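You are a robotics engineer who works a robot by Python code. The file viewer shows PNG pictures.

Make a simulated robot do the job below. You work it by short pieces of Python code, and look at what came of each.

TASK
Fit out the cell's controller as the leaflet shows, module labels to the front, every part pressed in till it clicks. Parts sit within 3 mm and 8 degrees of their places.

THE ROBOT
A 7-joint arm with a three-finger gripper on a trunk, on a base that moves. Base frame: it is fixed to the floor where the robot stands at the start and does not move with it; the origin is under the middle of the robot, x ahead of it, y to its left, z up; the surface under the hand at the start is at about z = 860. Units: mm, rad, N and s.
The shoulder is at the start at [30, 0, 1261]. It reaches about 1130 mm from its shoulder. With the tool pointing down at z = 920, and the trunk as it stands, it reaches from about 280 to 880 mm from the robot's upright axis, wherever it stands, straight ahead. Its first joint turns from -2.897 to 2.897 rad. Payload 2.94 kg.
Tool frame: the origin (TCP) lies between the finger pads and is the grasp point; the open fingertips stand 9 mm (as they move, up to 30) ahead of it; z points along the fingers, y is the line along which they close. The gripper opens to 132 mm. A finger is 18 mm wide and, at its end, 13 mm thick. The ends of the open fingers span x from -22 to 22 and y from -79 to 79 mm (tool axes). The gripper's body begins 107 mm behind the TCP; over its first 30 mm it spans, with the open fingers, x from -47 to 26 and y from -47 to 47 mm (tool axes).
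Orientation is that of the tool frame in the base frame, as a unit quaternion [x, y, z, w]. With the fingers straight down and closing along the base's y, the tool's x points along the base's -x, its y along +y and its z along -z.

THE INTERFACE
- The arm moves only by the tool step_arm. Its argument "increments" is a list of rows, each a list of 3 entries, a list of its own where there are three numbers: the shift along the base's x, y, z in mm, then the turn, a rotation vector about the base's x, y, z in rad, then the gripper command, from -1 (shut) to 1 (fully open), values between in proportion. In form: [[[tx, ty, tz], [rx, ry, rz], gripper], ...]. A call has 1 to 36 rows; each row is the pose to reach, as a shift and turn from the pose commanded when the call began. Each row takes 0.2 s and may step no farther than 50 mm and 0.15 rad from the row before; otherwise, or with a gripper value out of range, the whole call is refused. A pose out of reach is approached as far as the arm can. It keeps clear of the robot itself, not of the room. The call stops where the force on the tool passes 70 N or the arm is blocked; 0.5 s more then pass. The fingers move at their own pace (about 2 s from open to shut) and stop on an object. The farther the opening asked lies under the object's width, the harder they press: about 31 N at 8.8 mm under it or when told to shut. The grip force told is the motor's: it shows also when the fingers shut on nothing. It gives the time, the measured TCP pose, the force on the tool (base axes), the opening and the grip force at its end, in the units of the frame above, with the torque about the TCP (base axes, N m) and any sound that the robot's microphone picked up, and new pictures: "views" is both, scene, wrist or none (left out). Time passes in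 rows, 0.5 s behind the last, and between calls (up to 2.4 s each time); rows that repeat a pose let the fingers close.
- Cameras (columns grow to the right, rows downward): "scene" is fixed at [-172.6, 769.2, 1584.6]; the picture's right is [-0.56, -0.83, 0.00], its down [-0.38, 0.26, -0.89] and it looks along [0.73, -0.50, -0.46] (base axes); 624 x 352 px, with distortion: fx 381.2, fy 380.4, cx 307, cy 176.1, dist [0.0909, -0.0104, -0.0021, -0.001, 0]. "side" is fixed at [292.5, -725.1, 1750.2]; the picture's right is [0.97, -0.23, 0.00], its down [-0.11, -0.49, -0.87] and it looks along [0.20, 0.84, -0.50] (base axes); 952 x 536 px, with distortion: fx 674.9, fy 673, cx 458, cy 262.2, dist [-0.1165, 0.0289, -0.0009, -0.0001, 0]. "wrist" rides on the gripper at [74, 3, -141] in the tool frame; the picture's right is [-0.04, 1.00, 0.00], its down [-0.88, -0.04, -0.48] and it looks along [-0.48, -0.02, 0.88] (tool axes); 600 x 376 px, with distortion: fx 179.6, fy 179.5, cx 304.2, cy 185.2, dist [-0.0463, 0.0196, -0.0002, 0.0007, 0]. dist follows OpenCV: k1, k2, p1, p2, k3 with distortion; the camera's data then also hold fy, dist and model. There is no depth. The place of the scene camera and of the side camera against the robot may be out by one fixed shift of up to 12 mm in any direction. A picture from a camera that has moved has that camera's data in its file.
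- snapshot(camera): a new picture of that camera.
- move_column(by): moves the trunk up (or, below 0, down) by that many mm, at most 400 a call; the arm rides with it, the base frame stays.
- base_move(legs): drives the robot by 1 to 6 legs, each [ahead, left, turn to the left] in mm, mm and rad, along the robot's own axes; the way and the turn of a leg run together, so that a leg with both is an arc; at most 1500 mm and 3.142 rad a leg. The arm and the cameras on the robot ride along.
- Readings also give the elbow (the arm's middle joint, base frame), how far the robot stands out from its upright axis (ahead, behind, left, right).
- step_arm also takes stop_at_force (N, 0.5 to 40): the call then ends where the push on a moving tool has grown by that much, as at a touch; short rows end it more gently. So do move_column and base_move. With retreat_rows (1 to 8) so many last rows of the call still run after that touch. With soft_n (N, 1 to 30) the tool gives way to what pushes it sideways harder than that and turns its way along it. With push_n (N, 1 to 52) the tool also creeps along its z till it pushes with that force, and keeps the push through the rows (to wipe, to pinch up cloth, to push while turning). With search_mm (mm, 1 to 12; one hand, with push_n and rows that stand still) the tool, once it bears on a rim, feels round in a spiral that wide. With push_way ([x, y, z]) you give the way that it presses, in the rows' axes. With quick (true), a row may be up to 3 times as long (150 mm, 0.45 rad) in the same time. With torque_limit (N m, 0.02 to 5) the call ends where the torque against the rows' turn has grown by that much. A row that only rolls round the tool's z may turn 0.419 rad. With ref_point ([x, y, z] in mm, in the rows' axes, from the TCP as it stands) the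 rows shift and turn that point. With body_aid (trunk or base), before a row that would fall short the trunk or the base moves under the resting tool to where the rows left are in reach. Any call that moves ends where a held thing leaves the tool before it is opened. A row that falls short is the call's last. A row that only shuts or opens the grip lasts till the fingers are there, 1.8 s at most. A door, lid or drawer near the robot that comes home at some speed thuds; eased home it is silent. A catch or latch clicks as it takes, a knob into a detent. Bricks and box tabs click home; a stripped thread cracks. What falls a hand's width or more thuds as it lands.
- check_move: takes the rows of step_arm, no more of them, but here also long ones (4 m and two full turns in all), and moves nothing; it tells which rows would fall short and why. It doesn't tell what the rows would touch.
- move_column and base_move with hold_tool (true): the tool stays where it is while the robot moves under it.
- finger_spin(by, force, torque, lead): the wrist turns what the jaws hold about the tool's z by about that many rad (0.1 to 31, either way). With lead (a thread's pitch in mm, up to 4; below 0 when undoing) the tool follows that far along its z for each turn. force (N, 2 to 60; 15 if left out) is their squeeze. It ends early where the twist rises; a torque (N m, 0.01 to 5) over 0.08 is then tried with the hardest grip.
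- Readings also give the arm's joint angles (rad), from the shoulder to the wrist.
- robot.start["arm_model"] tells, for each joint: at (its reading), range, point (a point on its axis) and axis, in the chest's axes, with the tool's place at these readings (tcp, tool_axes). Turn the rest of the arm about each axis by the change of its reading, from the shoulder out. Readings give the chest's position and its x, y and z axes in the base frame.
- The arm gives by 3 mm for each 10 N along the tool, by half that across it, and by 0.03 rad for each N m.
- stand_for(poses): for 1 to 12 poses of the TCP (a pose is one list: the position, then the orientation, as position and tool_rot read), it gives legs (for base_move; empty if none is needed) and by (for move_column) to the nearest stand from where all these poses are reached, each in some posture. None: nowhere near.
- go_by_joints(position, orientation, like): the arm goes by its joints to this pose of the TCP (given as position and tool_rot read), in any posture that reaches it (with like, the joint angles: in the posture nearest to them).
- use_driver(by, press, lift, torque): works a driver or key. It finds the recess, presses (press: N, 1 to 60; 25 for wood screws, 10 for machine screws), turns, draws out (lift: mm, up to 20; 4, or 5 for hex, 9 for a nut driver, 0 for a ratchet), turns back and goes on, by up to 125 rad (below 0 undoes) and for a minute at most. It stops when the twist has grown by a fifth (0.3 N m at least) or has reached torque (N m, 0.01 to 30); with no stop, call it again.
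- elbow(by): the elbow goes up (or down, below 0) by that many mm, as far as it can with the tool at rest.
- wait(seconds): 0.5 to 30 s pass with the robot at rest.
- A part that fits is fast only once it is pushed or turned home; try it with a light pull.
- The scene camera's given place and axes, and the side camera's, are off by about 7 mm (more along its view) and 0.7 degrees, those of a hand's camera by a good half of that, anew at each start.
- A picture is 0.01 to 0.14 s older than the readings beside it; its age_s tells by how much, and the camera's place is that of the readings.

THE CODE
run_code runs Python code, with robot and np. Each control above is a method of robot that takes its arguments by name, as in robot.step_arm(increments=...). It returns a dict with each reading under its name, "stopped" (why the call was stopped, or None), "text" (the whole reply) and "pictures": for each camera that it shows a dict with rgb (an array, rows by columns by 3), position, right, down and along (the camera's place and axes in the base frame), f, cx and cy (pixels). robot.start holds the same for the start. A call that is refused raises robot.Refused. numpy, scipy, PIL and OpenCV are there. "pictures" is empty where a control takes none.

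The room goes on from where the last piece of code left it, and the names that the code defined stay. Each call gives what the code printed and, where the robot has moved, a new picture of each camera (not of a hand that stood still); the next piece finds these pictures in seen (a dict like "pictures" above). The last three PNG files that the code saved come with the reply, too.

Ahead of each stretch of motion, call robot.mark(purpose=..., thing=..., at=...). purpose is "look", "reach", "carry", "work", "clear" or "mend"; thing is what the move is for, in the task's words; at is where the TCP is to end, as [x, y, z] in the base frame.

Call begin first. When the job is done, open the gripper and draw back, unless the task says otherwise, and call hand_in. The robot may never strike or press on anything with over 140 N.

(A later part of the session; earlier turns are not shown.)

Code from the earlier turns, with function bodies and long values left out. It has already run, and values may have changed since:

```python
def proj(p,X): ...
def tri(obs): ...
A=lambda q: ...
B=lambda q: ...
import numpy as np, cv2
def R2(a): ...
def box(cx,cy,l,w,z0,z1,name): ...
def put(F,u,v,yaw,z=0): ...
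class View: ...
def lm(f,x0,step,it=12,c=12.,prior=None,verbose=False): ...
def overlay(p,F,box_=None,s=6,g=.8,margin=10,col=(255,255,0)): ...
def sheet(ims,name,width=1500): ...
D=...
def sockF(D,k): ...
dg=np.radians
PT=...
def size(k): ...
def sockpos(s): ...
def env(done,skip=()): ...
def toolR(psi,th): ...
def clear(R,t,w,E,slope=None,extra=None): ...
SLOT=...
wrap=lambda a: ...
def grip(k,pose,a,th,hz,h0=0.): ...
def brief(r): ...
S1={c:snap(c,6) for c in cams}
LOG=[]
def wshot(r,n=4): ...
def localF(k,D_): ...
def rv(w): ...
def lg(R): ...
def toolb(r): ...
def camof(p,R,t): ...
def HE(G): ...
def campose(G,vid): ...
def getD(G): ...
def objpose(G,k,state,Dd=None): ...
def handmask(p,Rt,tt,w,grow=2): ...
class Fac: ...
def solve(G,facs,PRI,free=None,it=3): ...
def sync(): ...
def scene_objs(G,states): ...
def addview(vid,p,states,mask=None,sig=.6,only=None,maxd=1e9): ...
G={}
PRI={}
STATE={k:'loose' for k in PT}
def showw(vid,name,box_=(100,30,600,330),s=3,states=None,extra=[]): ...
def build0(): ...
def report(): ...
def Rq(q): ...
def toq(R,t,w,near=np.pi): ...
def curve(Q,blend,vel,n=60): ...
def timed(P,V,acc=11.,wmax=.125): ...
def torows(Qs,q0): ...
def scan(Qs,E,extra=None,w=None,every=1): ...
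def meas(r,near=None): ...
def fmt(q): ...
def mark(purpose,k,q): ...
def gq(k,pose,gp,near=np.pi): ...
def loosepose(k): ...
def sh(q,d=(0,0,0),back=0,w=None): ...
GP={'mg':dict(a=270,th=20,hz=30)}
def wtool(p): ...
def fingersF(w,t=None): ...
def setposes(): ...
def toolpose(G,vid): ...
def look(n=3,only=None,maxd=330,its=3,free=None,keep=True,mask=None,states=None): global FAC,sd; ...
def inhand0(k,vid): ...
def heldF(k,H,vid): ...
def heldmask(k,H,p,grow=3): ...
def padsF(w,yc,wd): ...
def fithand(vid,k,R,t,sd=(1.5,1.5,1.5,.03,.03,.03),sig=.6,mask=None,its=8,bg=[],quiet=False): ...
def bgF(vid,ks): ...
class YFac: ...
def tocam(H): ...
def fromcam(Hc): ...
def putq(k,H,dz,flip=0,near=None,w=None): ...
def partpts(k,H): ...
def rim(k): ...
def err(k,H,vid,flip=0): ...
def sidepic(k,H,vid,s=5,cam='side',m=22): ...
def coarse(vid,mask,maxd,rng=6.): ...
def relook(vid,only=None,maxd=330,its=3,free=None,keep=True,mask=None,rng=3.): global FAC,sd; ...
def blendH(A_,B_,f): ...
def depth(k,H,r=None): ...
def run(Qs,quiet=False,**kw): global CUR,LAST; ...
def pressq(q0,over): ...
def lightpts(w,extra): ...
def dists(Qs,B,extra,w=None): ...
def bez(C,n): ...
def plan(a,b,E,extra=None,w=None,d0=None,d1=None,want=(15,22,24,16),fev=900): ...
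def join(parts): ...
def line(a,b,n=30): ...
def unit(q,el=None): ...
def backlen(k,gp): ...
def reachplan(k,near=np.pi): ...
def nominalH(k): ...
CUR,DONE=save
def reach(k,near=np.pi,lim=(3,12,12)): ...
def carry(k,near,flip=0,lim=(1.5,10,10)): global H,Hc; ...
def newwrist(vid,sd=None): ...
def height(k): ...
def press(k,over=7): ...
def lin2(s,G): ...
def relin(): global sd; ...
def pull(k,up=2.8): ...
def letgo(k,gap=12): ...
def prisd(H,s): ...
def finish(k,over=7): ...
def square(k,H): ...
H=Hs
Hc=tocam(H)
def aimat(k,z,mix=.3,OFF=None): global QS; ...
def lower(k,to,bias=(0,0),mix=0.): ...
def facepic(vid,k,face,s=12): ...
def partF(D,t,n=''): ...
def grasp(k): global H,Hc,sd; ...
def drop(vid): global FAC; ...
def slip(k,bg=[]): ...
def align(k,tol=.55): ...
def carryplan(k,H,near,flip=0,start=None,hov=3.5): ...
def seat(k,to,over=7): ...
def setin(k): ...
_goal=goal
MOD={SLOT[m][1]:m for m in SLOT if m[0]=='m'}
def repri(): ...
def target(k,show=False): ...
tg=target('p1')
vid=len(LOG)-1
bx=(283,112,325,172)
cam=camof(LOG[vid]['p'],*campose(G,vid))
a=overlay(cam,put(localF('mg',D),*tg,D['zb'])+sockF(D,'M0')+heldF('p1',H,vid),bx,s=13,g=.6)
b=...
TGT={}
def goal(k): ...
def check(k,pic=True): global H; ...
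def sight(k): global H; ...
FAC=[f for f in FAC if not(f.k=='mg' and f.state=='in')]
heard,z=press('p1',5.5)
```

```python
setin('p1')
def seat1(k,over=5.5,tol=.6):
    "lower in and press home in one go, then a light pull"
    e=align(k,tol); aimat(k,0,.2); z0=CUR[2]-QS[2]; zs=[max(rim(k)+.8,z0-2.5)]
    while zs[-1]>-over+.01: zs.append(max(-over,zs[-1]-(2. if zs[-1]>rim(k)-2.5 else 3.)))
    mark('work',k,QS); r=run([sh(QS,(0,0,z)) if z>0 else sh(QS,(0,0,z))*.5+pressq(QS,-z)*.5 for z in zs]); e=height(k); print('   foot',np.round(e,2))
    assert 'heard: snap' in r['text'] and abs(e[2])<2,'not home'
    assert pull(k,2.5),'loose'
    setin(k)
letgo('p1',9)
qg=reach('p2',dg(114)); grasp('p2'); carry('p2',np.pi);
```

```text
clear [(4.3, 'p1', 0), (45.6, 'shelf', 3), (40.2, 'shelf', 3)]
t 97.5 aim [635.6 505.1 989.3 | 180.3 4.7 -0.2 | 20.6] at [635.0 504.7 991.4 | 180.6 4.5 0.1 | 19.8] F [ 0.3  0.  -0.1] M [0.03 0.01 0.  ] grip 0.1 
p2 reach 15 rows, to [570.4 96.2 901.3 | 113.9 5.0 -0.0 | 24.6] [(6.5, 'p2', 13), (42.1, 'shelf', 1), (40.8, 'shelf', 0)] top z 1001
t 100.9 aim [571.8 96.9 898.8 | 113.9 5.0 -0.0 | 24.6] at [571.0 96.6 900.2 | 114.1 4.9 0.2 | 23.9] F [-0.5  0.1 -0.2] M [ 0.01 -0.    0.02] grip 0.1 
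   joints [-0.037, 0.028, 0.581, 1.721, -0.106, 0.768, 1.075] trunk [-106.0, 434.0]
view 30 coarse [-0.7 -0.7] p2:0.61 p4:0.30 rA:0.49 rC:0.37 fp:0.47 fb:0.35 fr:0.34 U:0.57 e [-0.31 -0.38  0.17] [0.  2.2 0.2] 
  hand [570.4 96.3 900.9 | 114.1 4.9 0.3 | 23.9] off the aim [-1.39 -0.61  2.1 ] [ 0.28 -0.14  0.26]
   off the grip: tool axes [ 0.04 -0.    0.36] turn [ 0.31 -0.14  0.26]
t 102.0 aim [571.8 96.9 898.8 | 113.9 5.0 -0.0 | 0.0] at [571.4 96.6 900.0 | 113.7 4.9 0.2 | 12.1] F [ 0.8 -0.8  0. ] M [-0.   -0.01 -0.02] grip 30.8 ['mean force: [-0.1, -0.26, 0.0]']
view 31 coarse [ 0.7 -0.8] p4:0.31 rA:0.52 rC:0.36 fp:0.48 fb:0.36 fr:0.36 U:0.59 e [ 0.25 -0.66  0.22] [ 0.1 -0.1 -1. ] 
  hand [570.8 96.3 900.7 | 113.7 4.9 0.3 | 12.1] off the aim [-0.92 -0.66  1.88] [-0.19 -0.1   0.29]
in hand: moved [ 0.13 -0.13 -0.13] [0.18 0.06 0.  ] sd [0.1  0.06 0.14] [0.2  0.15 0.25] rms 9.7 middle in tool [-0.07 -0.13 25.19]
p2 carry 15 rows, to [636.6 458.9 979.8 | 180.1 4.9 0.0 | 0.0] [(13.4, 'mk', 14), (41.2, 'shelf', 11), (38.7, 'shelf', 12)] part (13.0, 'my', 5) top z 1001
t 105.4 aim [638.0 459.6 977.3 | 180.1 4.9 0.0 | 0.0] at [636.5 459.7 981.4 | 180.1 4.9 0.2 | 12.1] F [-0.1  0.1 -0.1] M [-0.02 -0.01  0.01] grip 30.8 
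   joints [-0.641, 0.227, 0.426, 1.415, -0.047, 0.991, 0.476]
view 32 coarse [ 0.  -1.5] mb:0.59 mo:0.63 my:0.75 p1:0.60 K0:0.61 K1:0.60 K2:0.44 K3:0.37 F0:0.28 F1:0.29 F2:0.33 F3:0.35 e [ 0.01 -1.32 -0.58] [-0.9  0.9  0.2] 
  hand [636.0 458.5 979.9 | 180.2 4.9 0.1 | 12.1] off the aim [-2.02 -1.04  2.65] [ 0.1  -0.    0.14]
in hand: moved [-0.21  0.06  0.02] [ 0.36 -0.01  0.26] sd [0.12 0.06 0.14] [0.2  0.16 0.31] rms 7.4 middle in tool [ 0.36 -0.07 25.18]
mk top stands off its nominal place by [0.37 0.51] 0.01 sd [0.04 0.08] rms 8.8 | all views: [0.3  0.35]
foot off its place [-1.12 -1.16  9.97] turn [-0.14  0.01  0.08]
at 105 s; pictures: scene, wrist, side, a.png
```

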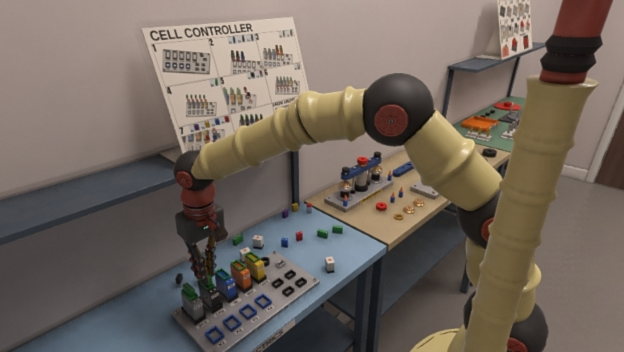

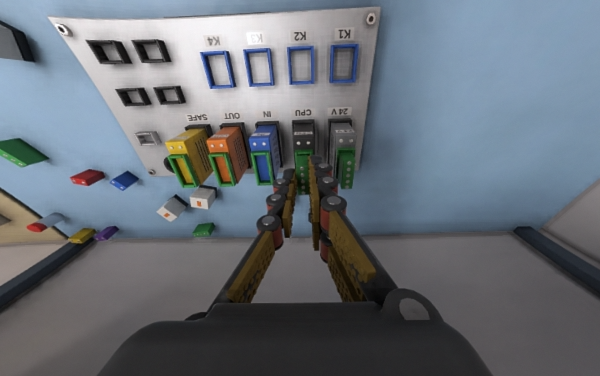

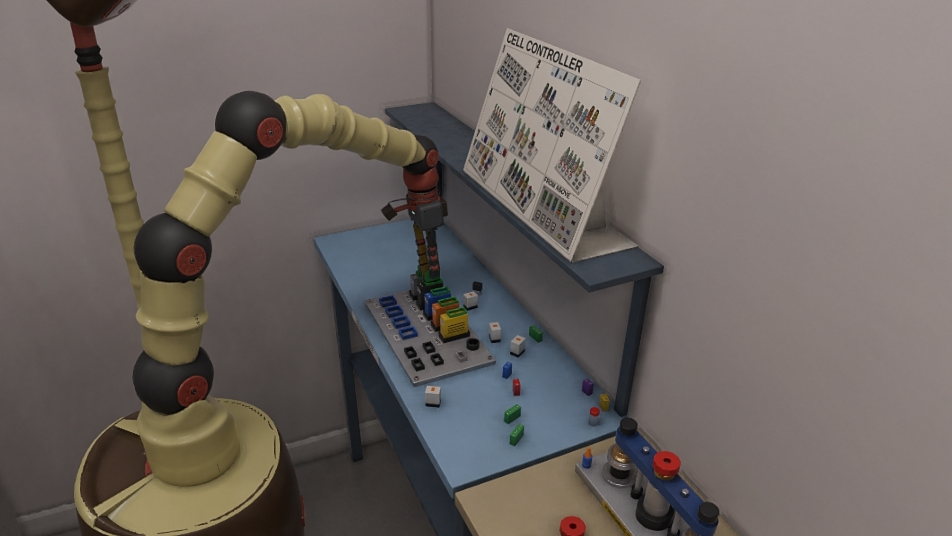

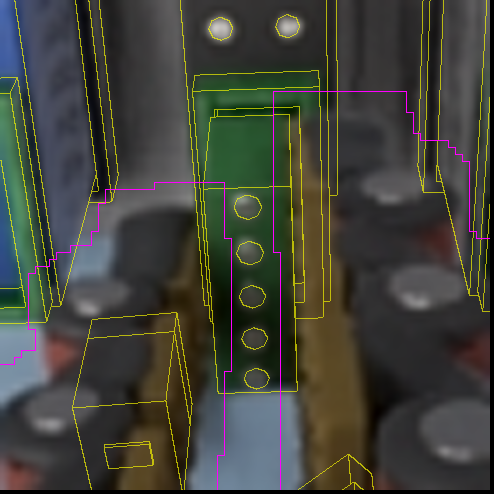

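```python
seat1('p2'); letgo('p2',9)
qg=reach('p3',dg(198)); grasp('p3'); carry('p3',np.pi);
```

```text
foot off its place [-1.12 -1.16  9.97] turn [-0.14  0.01  0.08]
t 105.9 aim [639.0 460.5 976.1 | 180.0 4.9 -0.1 | 0.0] at [638.2 459.3 979.5 | 180.1 4.9 0.2 | 12.1] F [ 1.   0.  -0.2] M [-0.05 -0.    0.  ] grip 30.8 
view 33 coarse [-0.7 -0.7] mb:0.59 mo:0.63 my:0.78 p1:0.59 K0:0.61 K1:0.57 K2:0.45 K3:0.37 F0:0.27 F1:0.29 F2:0.33 F3:0.38 e [-0.43 -0.39  0.32] [-0.7  0.2  0.3] 
  hand [637.2 459.3 979.2 | 180.1 5.0 0.2 | 12.1] off the aim [-1.75 -1.28  3.12] [0.16 0.05 0.29]
foot off its place [ 0.11 -0.39  9.28] turn [-0.15 -0.06  0.04]
mk top stands off its nominal place by [0.13 0.46] 0.0 sd [0.04 0.07] rms 8.7 | all views: [0.29 0.35]
foot off its place [ 0.3  -0.33  9.28] turn [-0.15 -0.06  0.06]
t 107.2 aim [638.7 460.6 961.3 | 179.9 4.9 -0.3 | 0.0] at [637.7 460.1 971.2 | 180.1 4.6 -0.3 | 12.1] F [-3.7 -1.3 14.9] M [-0.04  0.11  0.01] grip 30.8 ['heard: snap']
   foot [0.15 0.37 1.54]
t 107.8 aim [638.6 460.6 970.9 | 179.9 4.9 -0.3 | 0.0] at [637.9 460.4 971.3 | 180.1 4.4 0.2 | 12.1] F [-1.  -2.  -2.2] M [-0.07 -0.01  0.  ] grip 31.1 
   foot [0.14 0.45 1.63]
   clear [(3.8, 'p2', 0), (45.4, 'shelf', 3), (39.4, 'shelf', 0)]
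t 109.7 aim [637.0 460.7 988.3 | 179.9 4.9 -0.3 | 20.6] at [635.5 459.9 990.3 | 180.1 4.7 -0.3 | 19.9] F [-0.  -0.6 -1.1] M [-0.   -0.01  0.02] grip 0.0 
p3 reach 15 rows, to [631.2 50.0 901.0 | 198.3 5.0 -0.0 | 24.6] [(6.5, 'p3', 13), (40.2, 'shelf', 1), (39.2, 'shelf', 0)] top z 998
t 113.7 aim [632.6 50.7 898.5 | 198.3 5.0 -0.0 | 24.6] at [631.3 51.7 900.7 | 198.4 5.1 0.1 | 23.9] F [-0.2  1.2  0.1] M [0.01 0.02 0.  ] grip 0.0 
   joints [0.08, 0.171, 0.538, 1.564, 0.07, 0.792, -0.635] trunk [-106.0, 434.0]
view 34 coarse [ 0.  -0.7] my:0.86 p3:0.64 p4:0.38 rA:0.36 fp:0.52 bat:0.37 F0:0.31 F1:0.31 F3:0.41 U:0.65 C:0.39 e [ 0.09 -0.27 -0.76] [1.2 1.  0.3] 
  hand [631.6 51.1 899.8 | 198.4 5.0 -0.0 | 23.9] off the aim [-1.09  0.43  1.26] [ 0.13  0.03 -0.04]
   off the grip: tool axes [-0.49  0.86  1.39] turn [ 0.12  0.03 -0.04]
t 114.8 aim [632.3 49.6 899.9 | 198.1 5.0 -0.0 | 0.0] at [630.9 50.2 901.4 | 198.4 5.1 0.1 | 12.5] F [ 0.1  1.1 -0.9] M [-0.   -0.02  0.  ] grip 29.7 
view 35 coarse [0. 0.] my:0.86 p4:0.36 rA:0.35 bat:0.39 F0:0.30 F1:0.32 F3:0.42 U:0.71 C:0.37 e [ 0.26  0.02 -0.34] [1.  2.  0.2] 
  hand [631.1 49.6 901.6 | 198.4 4.9 -0.0 | 12.5] off the aim [-1.22  0.    1.7 ] [ 0.26 -0.09 -0.04]
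in hand: moved [ 0.16 -0.1  -0.03] [ 0.11 -0.06  0.3 ] sd [0.11 0.05 0.14] [0.2  0.16 0.27] rms 6.5 middle in tool [-0.54 -0.1  26.21]
p3 carry 14 rows, to [636.2 413.1 980.7 | 180.1 4.9 -0.0 | 0.0] [(14.5, 'mb', 13), (39.1, 'shelf', 10), (38.4, 'shelf', 11)] part (16.4, 'my', 6) top z 999
t 118.1 aim [637.6 413.8 978.2 | 180.1 4.9 -0.0 | 0.0] at [636.3 415.0 980.8 | 180.2 4.9 0.1 | 12.5] F [ 0.2  0.1 -0.1] M [0.04 0.01 0.01] grip 31.5 
   joints [-0.572, 0.183, 0.438, 1.464, -0.04, 0.97, 0.405]
view 36 coarse [ 0.  -0.7] mo:0.64 my:0.74 p1:0.59 p2:0.61 K0:0.59 K1:0.62 K2:0.55 K3:0.43 F0:0.27 F1:0.29 F2:0.33 F3:0.33 U:0.49 C:0.24 e [ 0.19 -0.26  0.13] [-1.4  0.6 -0. ] 
  hand [636.0 414.3 980.6 | 180.2 4.9 0.2 | 12.5] off the aim [-1.54  0.47  2.41] [ 0.15 -0.03  0.16]
in hand: moved [ 0.08 -0.12  0.08] [ 0.2  -0.06  0.47] sd [0.11 0.05 0.13] [0.2  0.16 0.28] rms 8.5 middle in tool [-0.47 -0.14 26.05]
mb top stands off its nominal place by [-0.37 -0.15] -0.11 sd [0.04 0.07] rms 10.7 | all views: [-0.3   0.02]
foot off its place [0.23 1.24 9.73] turn [-0.17  0.03  0.25]
at 118 s; pictures: scene, wrist, side, a.png
```

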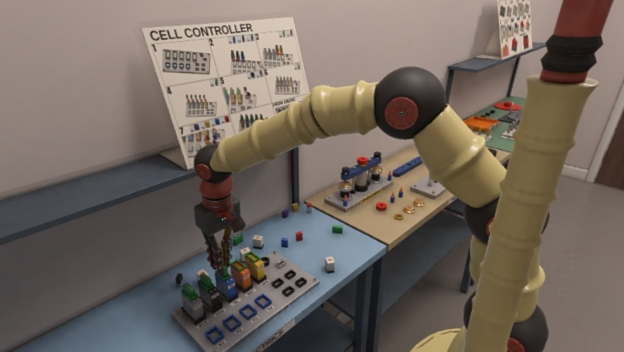

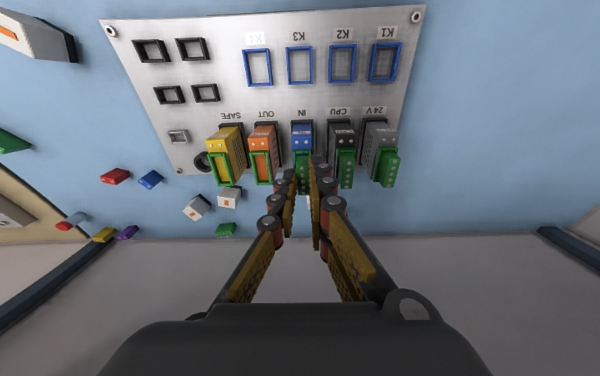

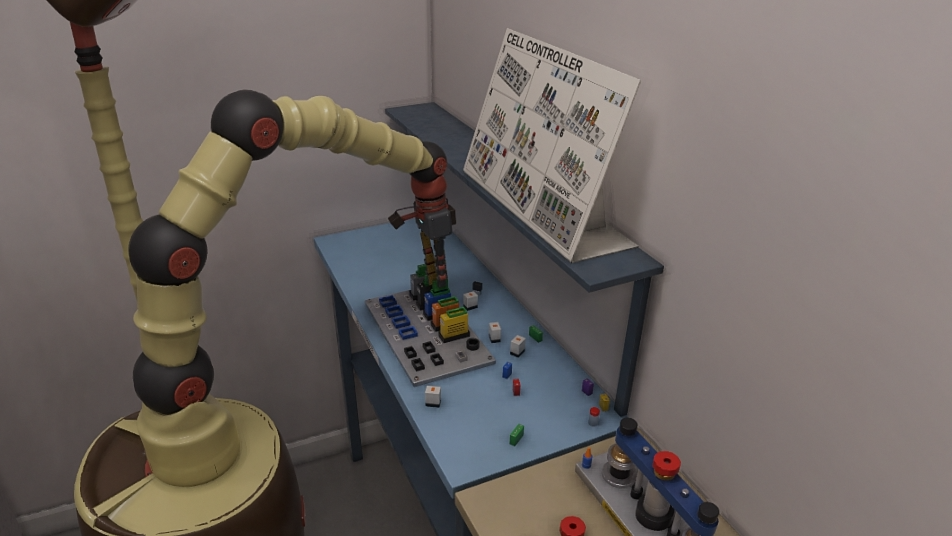

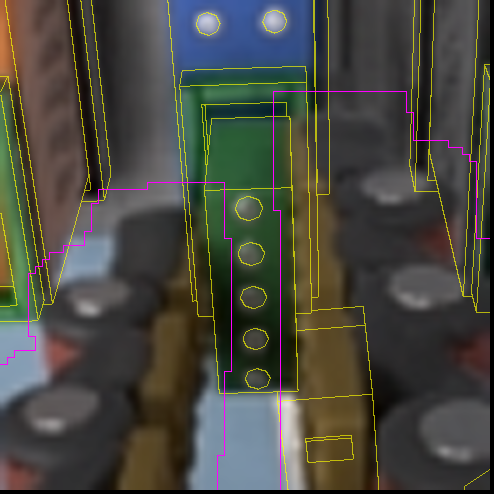

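```python
def setin(k):
    g=goal(k); G[(k,'in')]=np.array([g[0],g[1],g[3],0.]); PRI[(k,'in')]=(G[(k,'in')].copy(),np.array([.5,.5,.001 if k=='bat' else .01,1.5])); STATE[k]='in'; DONE.append(k)
for k in DONE:
    if len(G[(k,'in')])==3: G[(k,'in')]=np.r_[G[(k,'in')],0.]; PRI[(k,'in')]=(np.r_[PRI[(k,'in')][0],0.],np.r_[PRI[(k,'in')][1],1.5 if k[0]=='p' else .3])
seat1('p3'); letgo('p3',9)
qg=reach('p4',dg(214)); grasp('p4'); carry('p4',np.pi); print({k:round(G[(k,'in')][3],2) for k in DONE})
```

```text
foot off its place [0.23 1.24 9.73] turn [-0.17  0.03  0.25]
t 118.7 aim [637.3 412.7 977.2 | 179.8 4.9 -0.2 | 0.0] at [634.3 413.2 979.5 | 179.8 4.9 0.1 | 12.5] F [-0.2 -0.1  0.7] M [0.03 0.   0.  ] grip 31.0 
view 37 coarse [0.7 0. ] mo:0.64 my:0.77 p1:0.56 p2:0.68 K0:0.59 K1:0.62 K2:0.56 K3:0.43 F0:0.29 F1:0.29 F2:0.35 F3:0.35 U:0.52 C:0.26 e [ 0.69  0.31 -0.27] [-1.7  1.6 -0.8] 
  hand [635.6 412.8 979.5 | 179.7 4.8 0.1 | 12.5] off the aim [-1.64  0.06  2.28] [-0.13 -0.14  0.3 ]
foot off its place [-0.16 -0.26  8.63] turn [-0.14  0.13 -0.3 ]
mb top stands off its nominal place by [-0.21 -0.7 ] -0.21 sd [0.05 0.08] rms 10.2 | all views: [-0.4   0.01]
foot off its place [-0.38  0.27  8.63] turn [-0.14  0.13 -0.21]
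t 120.1 aim [637.6 412.5 963.1 | 180.0 5.1 -0.3 | 0.0] at [635.4 412.8 971.5 | 180.2 4.9 -0.2 | 12.5] F [-4.4 -0.5 11.2] M [-0.    0.16  0.01] grip 30.8 ['heard: snap']
   foot [0.13 0.88 0.38]
t 120.7 aim [637.5 412.5 971.4 | 180.0 5.1 -0.3 | 0.0] at [635.5 412.9 971.6 | 180.2 4.7 -0.1 | 12.5] F [-2.  -0.3 -2.9] M [0.   0.08 0.  ] grip 30.8 
   foot [0.16 0.89 0.48]
   clear [(4.0, 'p3', 0), (46.1, 'shelf', 3), (41.2, 'shelf', 1)]
t 122.5 aim [635.8 412.5 988.9 | 180.0 5.1 -0.3 | 20.6] at [634.7 412.7 991.0 | 180.2 5.1 -0.4 | 19.9] F [-0.4  0.5 -0.2] M [ 0.01 -0.01 -0.02] grip 0.0 
p4 reach 15 rows, to [613.4 -2.3 901.3 | 213.9 5.0 0.0 | 24.6] [(6.5, 'p4', 13), (41.8, 'shelf', 1), (41.2, 'shelf', 0)] top z 998
t 126.1 aim [614.8 -1.6 898.8 | 213.9 5.0 0.0 | 24.6] at [613.0 0.0 900.3 | 213.7 5.0 -0.1 | 24.0] F [-0.2  0.  -0.7] M [-0.03  0.02 -0.02] grip 0.0 
   joints [0.187, 0.178, 0.534, 1.552, 0.101, 0.827, -1.028] trunk [-106.0, 434.0]
view 38 coarse [0. 0.] p4:0.65 rA:0.33 fp:0.47 e [-0.27 -0.24  0.29] [-1.1  0.5  0.5] 
  hand [613.1 -1.0 902.0 | 213.8 4.9 -0.0 | 24.0] off the aim [-1.67  0.53  3.26] [-0.13 -0.06 -0.04]
   off the grip: tool axes [-0.51  1.1  -0.91] turn [-0.1  -0.06 -0.04]
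t 127.2 aim [615.0 -2.7 897.8 | 214.0 5.0 0.0 | 0.0] at [613.2 -2.8 900.8 | 214.2 5.0 -0.1 | 12.1] F [0.4 0.4 0.1] M [ 0.02 -0.   -0.02] grip 30.2 
view 39 coarse [0.8 0.8] rA:0.35 e [0.75 0.34 0.08] [-0.2  0.3 -1.2] 
  hand [613.1 -3.0 900.7 | 214.1 4.9 -0.0 | 12.1] off the aim [-1.94 -0.32  2.91] [ 0.13 -0.09 -0.03]
in hand: moved [-0.33 -0.18  0.02] [ 0.18 -0.06 -0.03] sd [0.12 0.06 0.14] [0.21 0.16 0.3 ] rms 6.5 middle in tool [-0.48 -0.18 25.32]
p4 carry 14 rows, to [635.9 367.2 979.9 | 180.1 4.9 -0.0 | 0.0] [(13.7, 'mo', 13), (42.4, 'shelf', 10), (39.0, 'shelf', 11)] part (16.0, 'my', 7) top z 995
t 130.6 aim [637.3 367.9 977.4 | 180.1 4.9 -0.0 | 0.0] at [638.3 369.4 978.8 | 180.2 4.7 0.1 | 12.1] F [0.  0.1 0.2] M [ 0.04  0.01 -0.03] grip 30.5 
   joints [-0.499, 0.152, 0.45, 1.504, -0.033, 0.955, 0.326]
view 40 coarse [-0.7 -0.8] my:0.71 p1:0.77 p2:0.55 p3:0.63 rA:0.43 rB:0.33 K0:0.47 K1:0.63 K2:0.62 K3:0.53 F0:0.28 F1:0.26 F2:0.39 F3:0.33 U:0.43 C:0.33 e [-0.28 -0.66 -0.39] [-2.1  1.3  0.1] 
  hand [636.9 368.8 978.2 | 180.3 4.5 0.3 | 12.1] off the aim [-0.37  0.95  0.88] [ 0.22 -0.37  0.25]
in hand: moved [-0.44 -0.29  0.09] [ 0.32 -0.07  0.38] sd [0.11 0.05 0.13] [0.2  0.16 0.27] rms 8.2 middle in tool [-0.31 -0.27 25.37]
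mo top stands off its nominal place by [-0.37 -0.11] -0.22 sd [0.05 0.06] rms 11.2 | all views: [-0.26  0.09]
foot off its place [1.06 1.65 8.14] turn [-0.26  0.38  0.43]
{'mg': np.float64(0.0), 'mk': np.float64(0.07), 'mb': np.float64(0.29), 'mo': np.float64(0.09), 'my': np.float64(-0.27), 'p1': np.float64(0.82), 'p2': np.float64(0.78), 'p3': np.float64(1.21)}
at 131 s; pictures: scene, wrist, side, a.png
```

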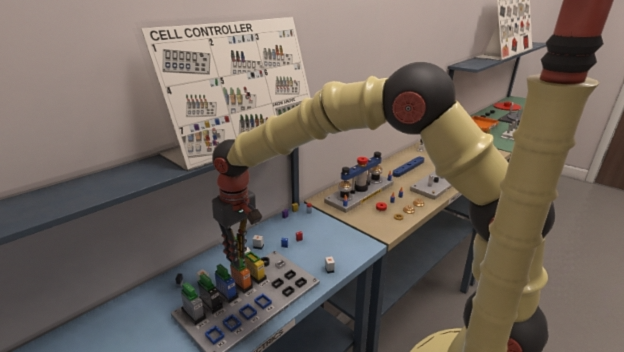

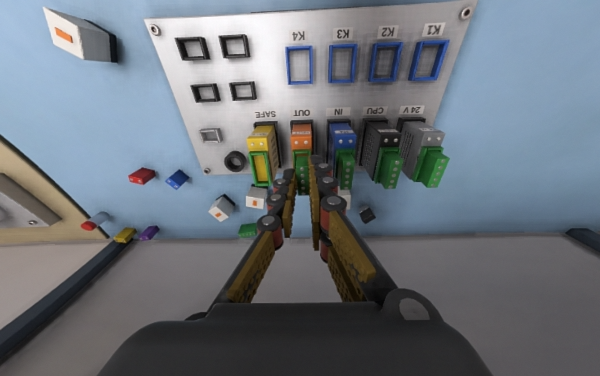

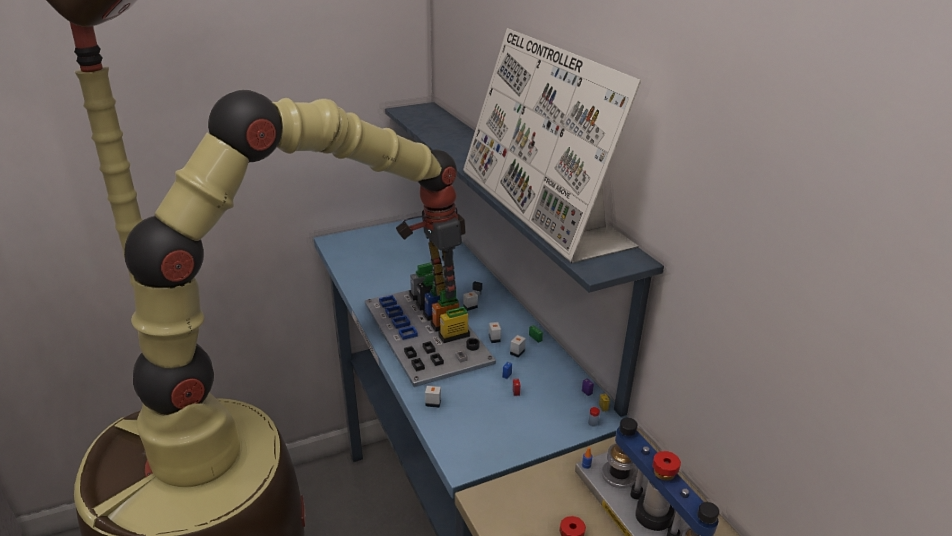

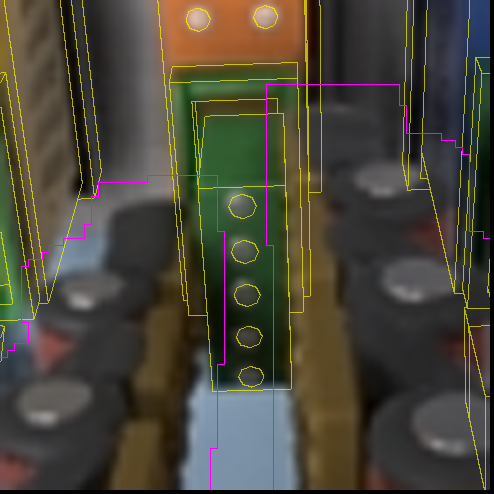

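```python
seat1('p4')
def patches(k,gp):
    "touched area (mm2) of thumb and both fingers on the gripped faces"
    l,w,h=size(k); half=(l if abs(np.cos(dg(gp['a'])))>.7 else w)/2; th=dg(gp['th'])
    hh,zz=np.meshgrid(np.arange(-half,half,.25)+.125,np.arange(0,h,.25)); a=hh-gp.get('h0',0); b=zz-gp['hz']
    x=a*np.cos(th)-b*np.sin(th); s=a*np.sin(th)+b*np.cos(th)
    return [round(float(((s>1)&(x>x0+.5)&(x<x1-.5)).sum()/16)) for x0,x1 in((-9,9),(4,22),(-22,-4))]
def study(k,gp,flip=0,op=12):
    E=env(DONE,[k]); qg=gq(k,loosepose(k),gp); g=goal(k); g[3]+=flip; qp=gq(k,g,gp)
    print(k,gp,'pads',patches(k,gp),'| pick cam %.0f'%np.degrees(qg[3]),clear(Rq(qg),qg[:3],qg[6]+op,E),'| put cam %.0f'%np.degrees(qp[3]),clear(Rq(qp),qp[:3],qp[6]+7,E))
SLOPE=dg(38)
print(PT['p5'][:2],np.degrees(PT['p5'][2]))
for th in(28,31):
    for hz,h0 in((15,0),(14,-2),(14,-3.5),(13,-5)):
        study('p5',dict(a=90,th=th,hz=hz,h0=h0),np.pi*0)
```

```text
foot off its place [1.06 1.65 8.14] turn [-0.26  0.38  0.43]
t 131.0 aim [636.2 366.5 977.1 | 179.6 5.3 -0.3 | 0.0] at [636.3 366.4 978.5 | 179.9 5.2 -0.1 | 12.1] F [ 0.8 -1.2 -0.1] M [0.02 0.01 0.01] grip 30.8 
view 41 coarse [0. 0.] my:0.73 p1:0.76 p2:0.54 p3:0.59 rA:0.37 rB:0.32 K0:0.46 K1:0.60 K2:0.62 K3:0.56 F0:0.28 F1:0.27 F2:0.36 F3:0.34 U:0.51 C:0.30 e [ 0.12 -0.01 -0.13] [-0.7  2.9 -0.1] 
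  hand [635.8 367.1 978.9 | 179.7 5.0 -0.2 | 12.1] off the aim [-0.38  0.6   1.78] [ 0.14 -0.34  0.1 ]
foot off its place [0.25 0.17 8.8 ] turn [ 0.16 -0.03 -0.07]
mo top stands off its nominal place by [-0.29 -0.11] -0.19 sd [0.05 0.06] rms 11.0 | all views: [-0.26  0.1 ]
foot off its place [0.18 0.18 8.8 ] turn [ 0.16 -0.03 -0.11]
t 132.4 aim [636.4 366.7 962.8 | 179.7 5.3 -0.1 | 0.0] at [636.0 366.6 969.4 | 179.9 5.2 -0.2 | 12.1] F [-0.4  1.2 10. ] M [0.04 0.03 0.04] grip 30.7 ['heard: snap']
   foot [ 0.66 -0.25 -0.79]
t 133.1 aim [636.3 366.7 970.0 | 179.7 5.3 -0.1 | 0.0] at [635.9 366.1 969.5 | 179.9 5.1 -0.2 | 12.1] F [ 2.9  2.2 -3. ] M [ 0.13 -0.1   0.02] grip 30.7 
   foot [ 0.49 -0.74 -0.69]
[np.float64(800.1132890925977), np.float64(256.80509102813267)] 98.67726398379315
p5 {'a': 90, 'th': 28, 'hz': 15, 'h0': 0} pads [82, 3, 17] | pick cam 189 [(4.5, 'bench'), (38.5, 'rB'), (18.0, 'shelf')] | put cam 90 [(2.5, 'my'), (47.2, 'p4'), (12.4, 'shelf')]
p5 {'a': 90, 'th': 28, 'hz': 14, 'h0': -2} pads [107, 15, 12] | pick cam 189 [(3.5, 'bench'), (38.5, 'rB'), (17.8, 'shelf')] | put cam 90 [(1.4, 'my'), (46.2, 'p4'), (12.3, 'shelf')]
p5 {'a': 90, 'th': 28, 'hz': 14, 'h0': -3.5} pads [114, 30, 4] | pick cam 189 [(3.5, 'bench'), (39.2, 'rB'), (17.1, 'shelf')] | put cam 90 [(1.0, 'my'), (46.2, 'p4'), (12.3, 'shelf')]
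p5 {'a': 90, 'th': 28, 'hz': 13, 'h0': -5} pads [127, 51, 1] | pick cam 189 [(2.5, 'bench'), (39.1, 'rB'), (17.3, 'shelf')] | put cam 90 [(-0.5, 'my'), (45.3, 'p4'), (12.3, 'shelf')]
p5 {'a': 90, 'th': 31, 'hz': 15, 'h0': 0} pads [82, 3, 18] | pick cam 189 [(3.5, 'bench'), (34.9, 'rB'), (31.9, 'shelf')] | put cam 90 [(1.8, 'my'), (44.7, 'p4'), (12.2, 'shelf')]
p5 {'a': 90, 'th': 31, 'hz': 14, 'h0': -2} pads [108, 14, 13] | pick cam 189 [(2.5, 'bench'), (34.8, 'rB'), (31.5, 'shelf')] | put cam 90 [(0.8, 'my'), (43.7, 'p4'), (12.2, 'shelf')]
p5 {'a': 90, 'th': 31, 'hz': 14, 'h0': -3.5} pads [116, 29, 5] | pick cam 189 [(2.5, 'bench'), (35.4, 'rB'), (30.7, 'shelf')] | put cam 90 [(0.6, 'my'), (43.7, 'p4'), (12.2, 'shelf')]
p5 {'a': 90, 'th': 31, 'hz': 13, 'h0': -5} pads [130, 49, 2] | pick cam 189 [(1.5, 'bench'), (35.3, 'rB'), (30.7, 'shelf')] | put cam 90 [(-0.9, 'my'), (42.7, 'p4'), (12.2, 'shelf')]
at 133 s; pictures: scene, wrist, side
```

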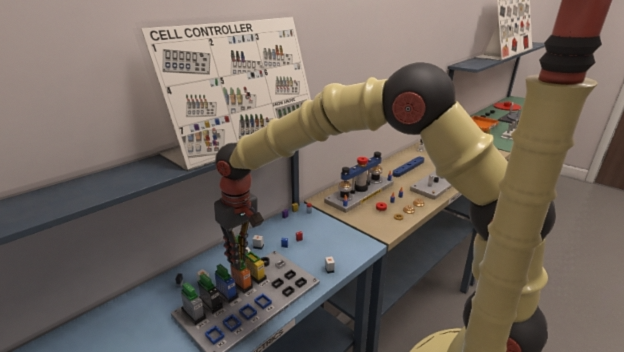

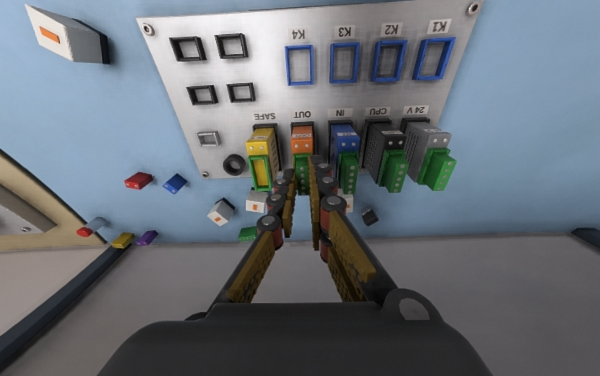

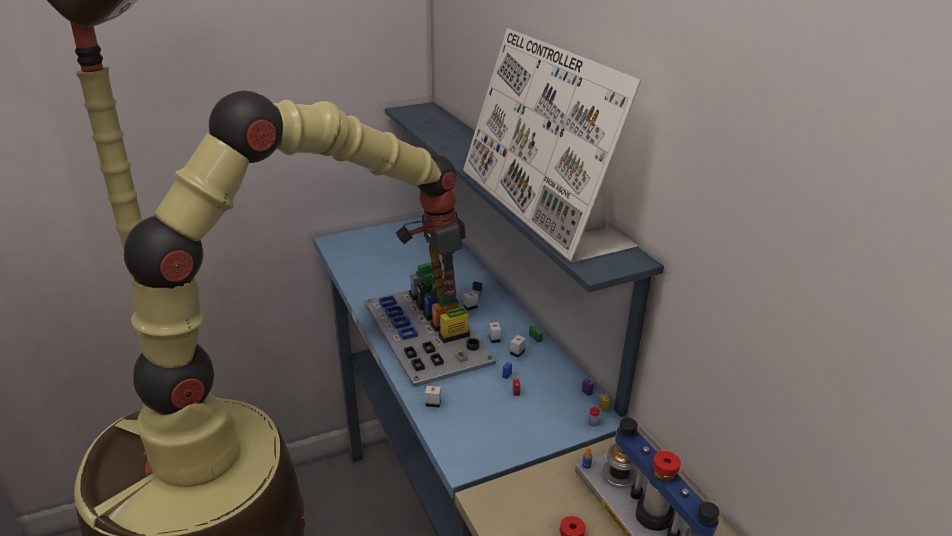

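```python
cS={c:camof(S1[c],*campose(G,c)) for c in('scene','side')}
print('top corner',tri([(cS['scene'],A((504,258))),(cS['side'],B((945,836)))]),'bottom',tri([(cS['scene'],A((504,289))),(cS['side'],B((944,864)))]))
def edgescan(cam,z,vs,u0=675,u1=715):
    out=[]
    for v in vs:
        U=np.arange(u0,u1,.25); P=np.array([[[u,v+dv,z] for u in U] for dv in np.arange(-12,13,3)]); uv=proj(cam,P).astype(np.float32)
        g=cv2.remap(cam['rgb'].astype(np.float32),uv[...,0],uv[...,1],cv2.INTER_CUBIC).mean((0,2)); d=np.abs(np.gradient(g)); out.append(round(float(U[d.argmax()]),1))
    return out
print('side, lower edge',edgescan(cS['side'],1191,[0,100,150,200,250]),'scene',edgescan(cS['scene'],1191,[100,200,300,400,500]))
for i in(0,1):
    cw=camof(LOG[i]['p'],*campose(G,i)); print('wrist',i,edgescan(cw,1191,[200,250,300,350] if i==0 else [420,470,520],670,725))
```

```text
top corner (array([ 695.616,  -56.617, 1203.885]), [array([0.1, 0.1]), array([ 0.1, -0.2])]) bottom (array([ 695.967,  -56.954, 1191.919]), [array([-0.1, -0.1]), array([-0.1,  0.2])])
side, lower edge [708.2, 707.2, 707.5, 695.2, 695.2] scene [680.5, 695.0, 693.8, 694.5, 694.0]
wrist 0 [697.0, 697.0, 670.0, 670.0]
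wrist 1 [696.0, 724.2, 670.0]
at 133 s; pictures: none, as the robot has not moved
```

```python
GP['p5']=dict(a=90,th=30,hz=14.5,h0=-2.5,el=40,out=45,tolx=.8,tolz=1.2,open=13)
letgo('p4',9)
qg=reach('p5',dg(189),lim=(2.5,12,15)); showw(len(LOG)-1,'a.png',(255,120,355,215),6);
```

```text
clear [(3.0, 'mo', 0), (48.2, 'shelf', 3), (43.3, 'shelf', 0)]
t 135.1 aim [634.5 366.7 987.4 | 179.7 5.3 -0.1 | 20.6] at [632.7 366.2 989.0 | 179.9 5.1 -0.2 | 20.0] F [ 0.1 -0.2  0.4] M [-0.02  0.01  0.02] grip 0.0 
p5 reach 11 rows, to [788.1 255.0 901.4 | 188.7 30.0 -0.0 | 46.4] [(3.3, 'bench', 10), (26.0, 'shelf', 2), (23.4, 'shelf', 8)] top z 1003
t 137.8 aim [789.5 255.7 898.9 | 188.7 30.0 -0.0 | 46.4] at [788.4 256.4 901.0 | 188.9 29.5 -0.0 | 45.7] F [-0.8 -0.3 -0.2] M [0.01 0.05 0.  ] grip 0.0 
   joints [-0.258, 0.248, 0.585, 1.457, 0.129, 0.333, -0.194] trunk [-106.0, 434.0]
view 42 coarse [ 0.  -0.7] p5:0.49 rB:0.43 rC:0.34 rD:0.40 fy:0.69 fp:0.63 usb:0.41 e [ 0.07 -0.44  0.23] [-0.2  0.5 -1.1] 
  hand [787.9 255.1 900.3 | 188.8 29.6 -0.0 | 45.7] off the aim [-1.6  -0.6   1.43] [ 0.17 -0.45 -0.04]
   off the grip: tool axes [0.59 0.09 0.77] turn [ 0.08 -0.45 -0.04]
at 138 s; pictures: scene, wrist, side, a.png
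```

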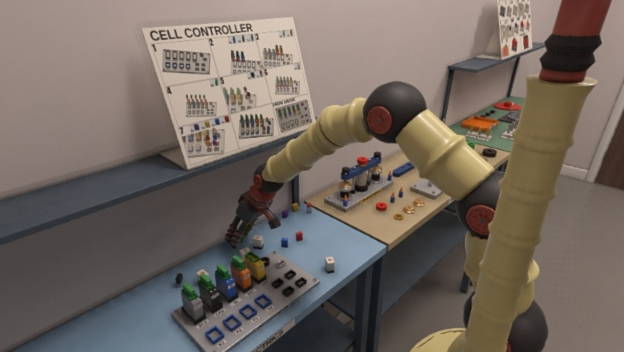

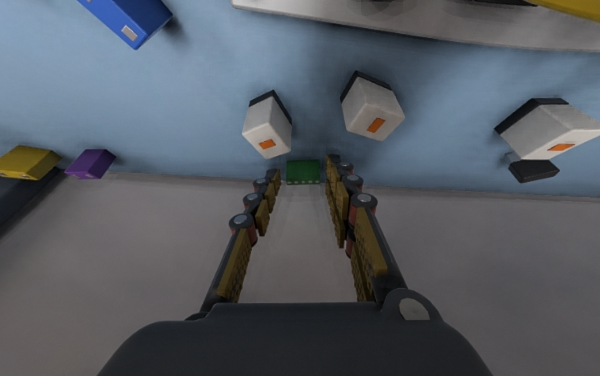

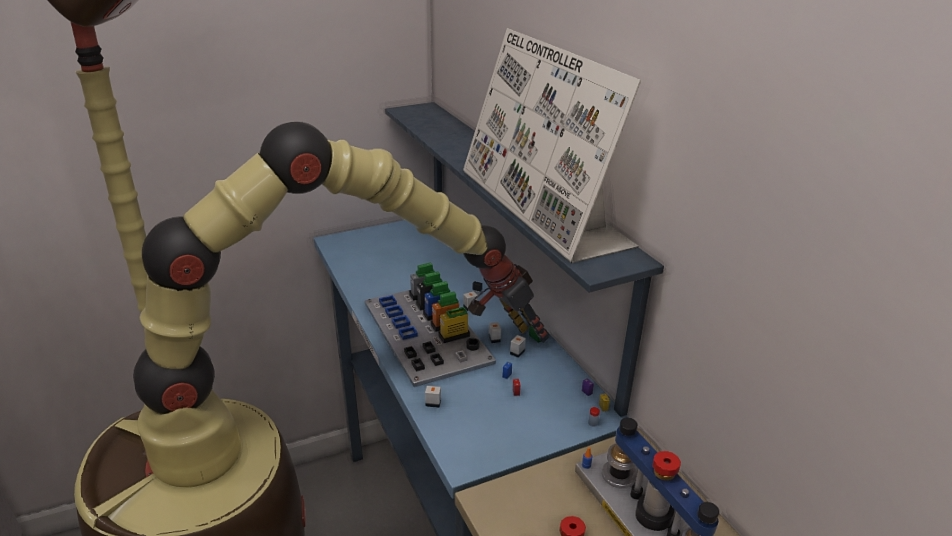

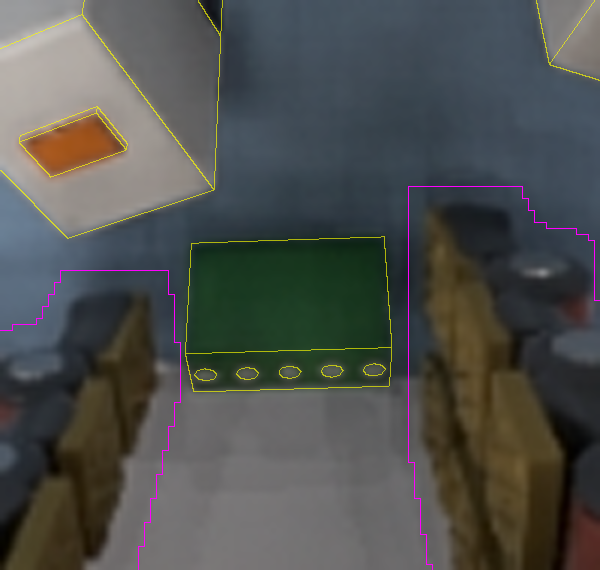

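```python
GP['p5']['tolz']=.4
grasp('p5'); carry('p5',dg(270),np.pi,lim=(1.5,10,9));
```

```text
t 138.9 aim [789.7 255.6 899.8 | 188.6 30.0 -0.0 | 21.4] at [788.6 255.6 901.9 | 188.4 29.6 0.1 | 33.8] F [0.7 0.3 0.4] M [0.04 0.01 0.01] grip 27.1 
view 43 coarse [-0.7  0. ] rB:0.44 rC:0.35 rD:0.44 fy:0.69 fp:0.64 usb:0.46 e [-0.19 -0.24 -0.46] [-0.2  1.6 -0.7] 
  hand [788.5 256.2 901.7 | 188.4 29.5 -0.0 | 33.8] off the aim [-1.12  0.56  1.89] [-0.22 -0.51 -0.  ]
in hand: moved [-0.17 -0.02  0.06] [ 0.05 -0.02 -0.08] sd [0.08 0.17 0.12] [0.17 0.2  0.41] rms 4.6 middle in tool [ 2.91 -0.17 28.47]
p5 carry 17 rows, to [638.9 309.8 980.9 | 270.1 29.5 -0.0 | 21.4] [(9.2, 'my', 16), (36.0, 'shelf', 12), (12.9, 'shelf', 16)] part (14.9, 'my', 7) top z 997
t 142.7 aim [640.3 310.5 978.4 | 270.1 29.5 -0.0 | 21.4] at [641.0 311.9 979.6 | 269.9 29.2 -0.1 | 33.8] F [-0.3  0.8  0.1] M [-0.03  0.01 -0.01] grip 30.5 
   joints [-0.164, 0.07, 0.665, 1.398, 0.585, 1.096, -1.892]
view 44 coarse [-0.8  0. ] my:0.89 p2:0.21 p3:0.54 rB:0.31 rC:0.35 K2:0.39 K3:0.40 F0:0.34 F1:0.49 F2:0.34 F3:0.39 U:0.56 C:0.54 e [-0.63 -0.46  0.92] [ 0.8 -0.3 -0.8] 
  hand [639.1 310.4 980.7 | 269.9 29.4 -0.0 | 33.8] off the aim [-1.19 -0.16  2.37] [-0.17 -0.12 -0.04]
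in hand: moved [-0.14 -0.28 -0.01] [ 0.02 -0.06 -0.12] sd [0.09 0.2  0.13] [0.17 0.21 0.45] rms 6.0 middle in tool [ 2.68 -0.09 28.6 ]
my top stands off its nominal place by [ 0.09 -0.28] 0.02 sd [0.1  0.11] rms 11.3 | all views: [0.03 1.41]
foot off its place [0.06 0.73 9.72] turn [-0.12  0.04 -0.16]
at 143 s; pictures: scene, wrist, side, a.png
```

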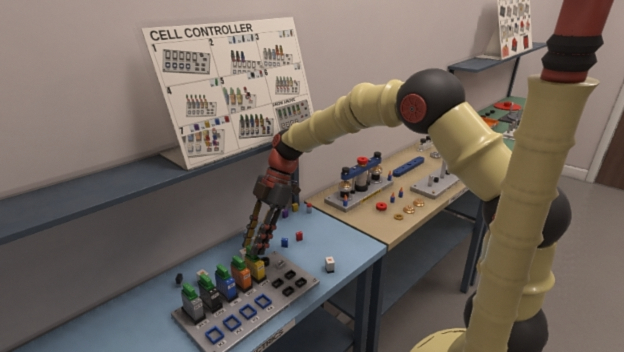

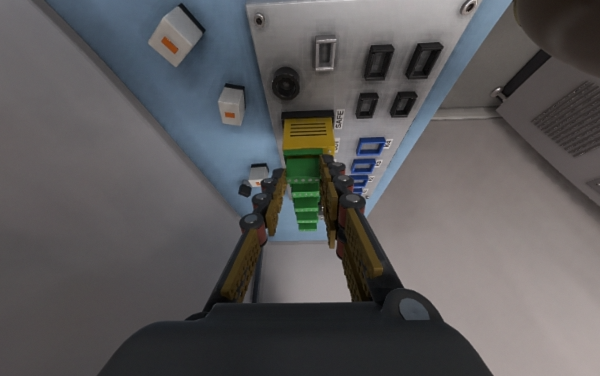

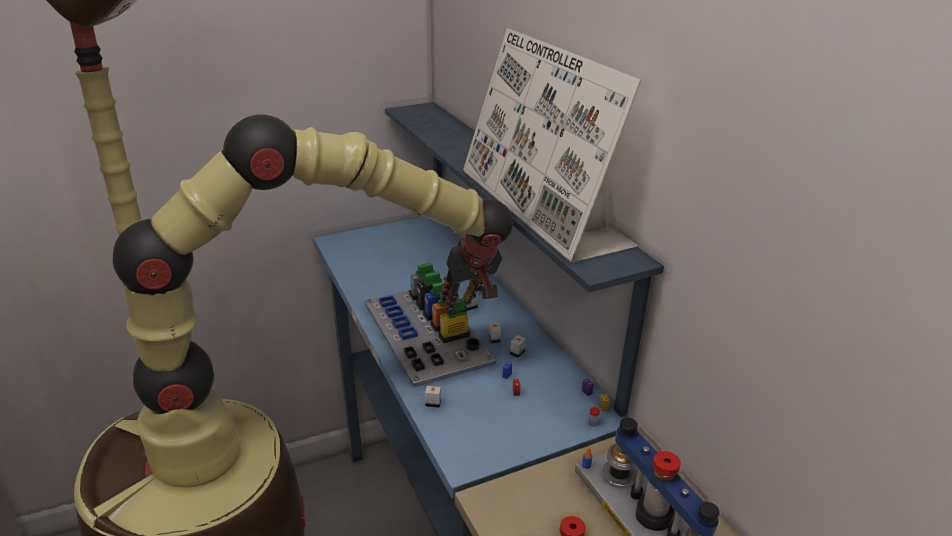

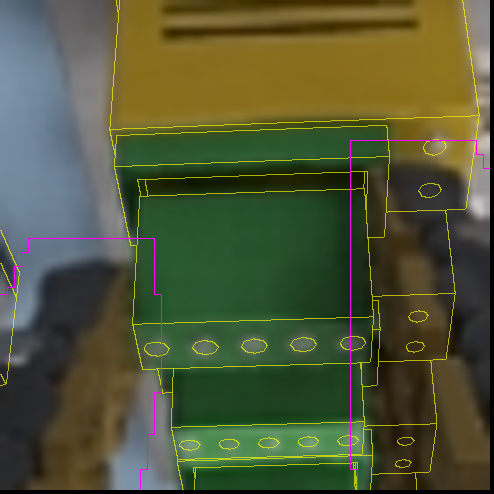

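```python
FAC=[f for f in FAC if not(f.vid==44 and f.k=='my')]; sd,cost=solve(G,FAC,PRI,it=2); sync(); H=fromcam(Hc); LOG[-1]['q']=toq(*toolpose(G,44),33.8,CUR[3]); TGT['p5']=target('p5')
seat1('p5',tol=.95)
SLOPE=dg(38)
for hd in(150,165,180):
    PT['bat'][2]=dg(hd); G[('bat','loose')][2]=dg(hd)
    for th,hz,h0 in((25,23,-8),(25,22,-9.5)):
        k='bat'; gp=dict(a=0,th=th,hz=hz,h0=h0); E=env(DONE,[k]); qg=gq(k,loosepose(k),gp); s=''
        for ph in(180,200,220):
            g=goal(k); g[3]=dg(ph); qp=gq(k,g,gp); s+=' put %d %s'%(ph,clear(Rq(qp),qp[:3],qp[6]+7,E))
        print(hd,th,hz,h0,clear(Rq(qg),qg[:3],qg[6]+12,E),s)
PT['bat'][2]=0; G[('bat','loose')][2]=0
```

```text
my top stands off its nominal place by [ 0.08 -0.24] -0.05 sd [0.1  0.11] rms 11.3 | all views: [0.02 1.39]
foot off its place [0.06 0.67 9.75] turn [-0.1   0.03 -0.1 ]
t 144.1 aim [640.3 310.6 963.1 | 270.2 29.6 0.0 | 21.4] at [639.6 311.5 971.9 | 270.0 29.6 -0.2 | 33.8] F [-1.9 -1.4 12.4] M [0.11 0.15 0.03] grip 30.6 ['heard: snap']
   foot [-0.27  1.42  1.87]
t 144.9 aim [640.3 309.9 973.0 | 270.2 29.6 0.0 | 21.4] at [638.6 310.1 972.2 | 269.9 29.1 -0.4 | 33.8] F [-0.2 -1.2 -7.3] M [-0.14  0.04 -0.02] grip 30.6 
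   foot [-1.38 -0.28  2.08]
150 25 23 -8 [(6.4, 'fy'), (48.4, 'post'), (5.4, 'shelf')]  put 180 [(0.1, 'C'), (13.8, 'p5'), (99, '')] put 200 [(1.2, 'C'), (23.5, 'p5'), (99, '')] put 220 [(2.0, 'C'), (30.4, 'p5'), (89.7, 'shelf')]
150 25 22 -9.5 [(6.5, 'fy'), (47.0, 'post'), (5.4, 'shelf')]  put 180 [(-0.9, 'C'), (13.2, 'p5'), (99, '')] put 200 [(-0.2, 'C'), (22.5, 'p5'), (99, '')] put 220 [(1.0, 'C'), (29.1, 'p5'), (88.8, 'shelf')]
165 25 23 -8 [(4.1, 'fy'), (48.2, 'rig'), (13.4, 'shelf')]  put 180 [(0.1, 'C'), (13.8, 'p5'), (99, '')] put 200 [(1.2, 'C'), (23.5, 'p5'), (99, '')] put 220 [(2.0, 'C'), (30.4, 'p5'), (89.7, 'shelf')]
165 25 22 -9.5 [(3.1, 'fy'), (47.4, 'rig'), (13.0, 'shelf')]  put 180 [(-0.9, 'C'), (13.2, 'p5'), (99, '')] put 200 [(-0.2, 'C'), (22.5, 'p5'), (99, '')] put 220 [(1.0, 'C'), (29.1, 'p5'), (88.8, 'shelf')]
180 25 23 -8 [(7.7, 'fy'), (35.1, 'rig'), (16.4, 'shelf')]  put 180 [(0.1, 'C'), (13.8, 'p5'), (99, '')] put 200 [(1.2, 'C'), (23.5, 'p5'), (99, '')] put 220 [(2.0, 'C'), (30.4, 'p5'), (89.7, 'shelf')]
180 25 22 -9.5 [(5.9, 'fy'), (35.0, 'rig'), (15.9, 'shelf')]  put 180 [(-0.9, 'C'), (13.2, 'p5'), (99, '')] put 200 [(-0.2, 'C'), (22.5, 'p5'), (99, '')] put 220 [(1.0, 'C'), (29.1, 'p5'), (88.8, 'shelf')]
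at 145 s; pictures: scene, wrist, side
```

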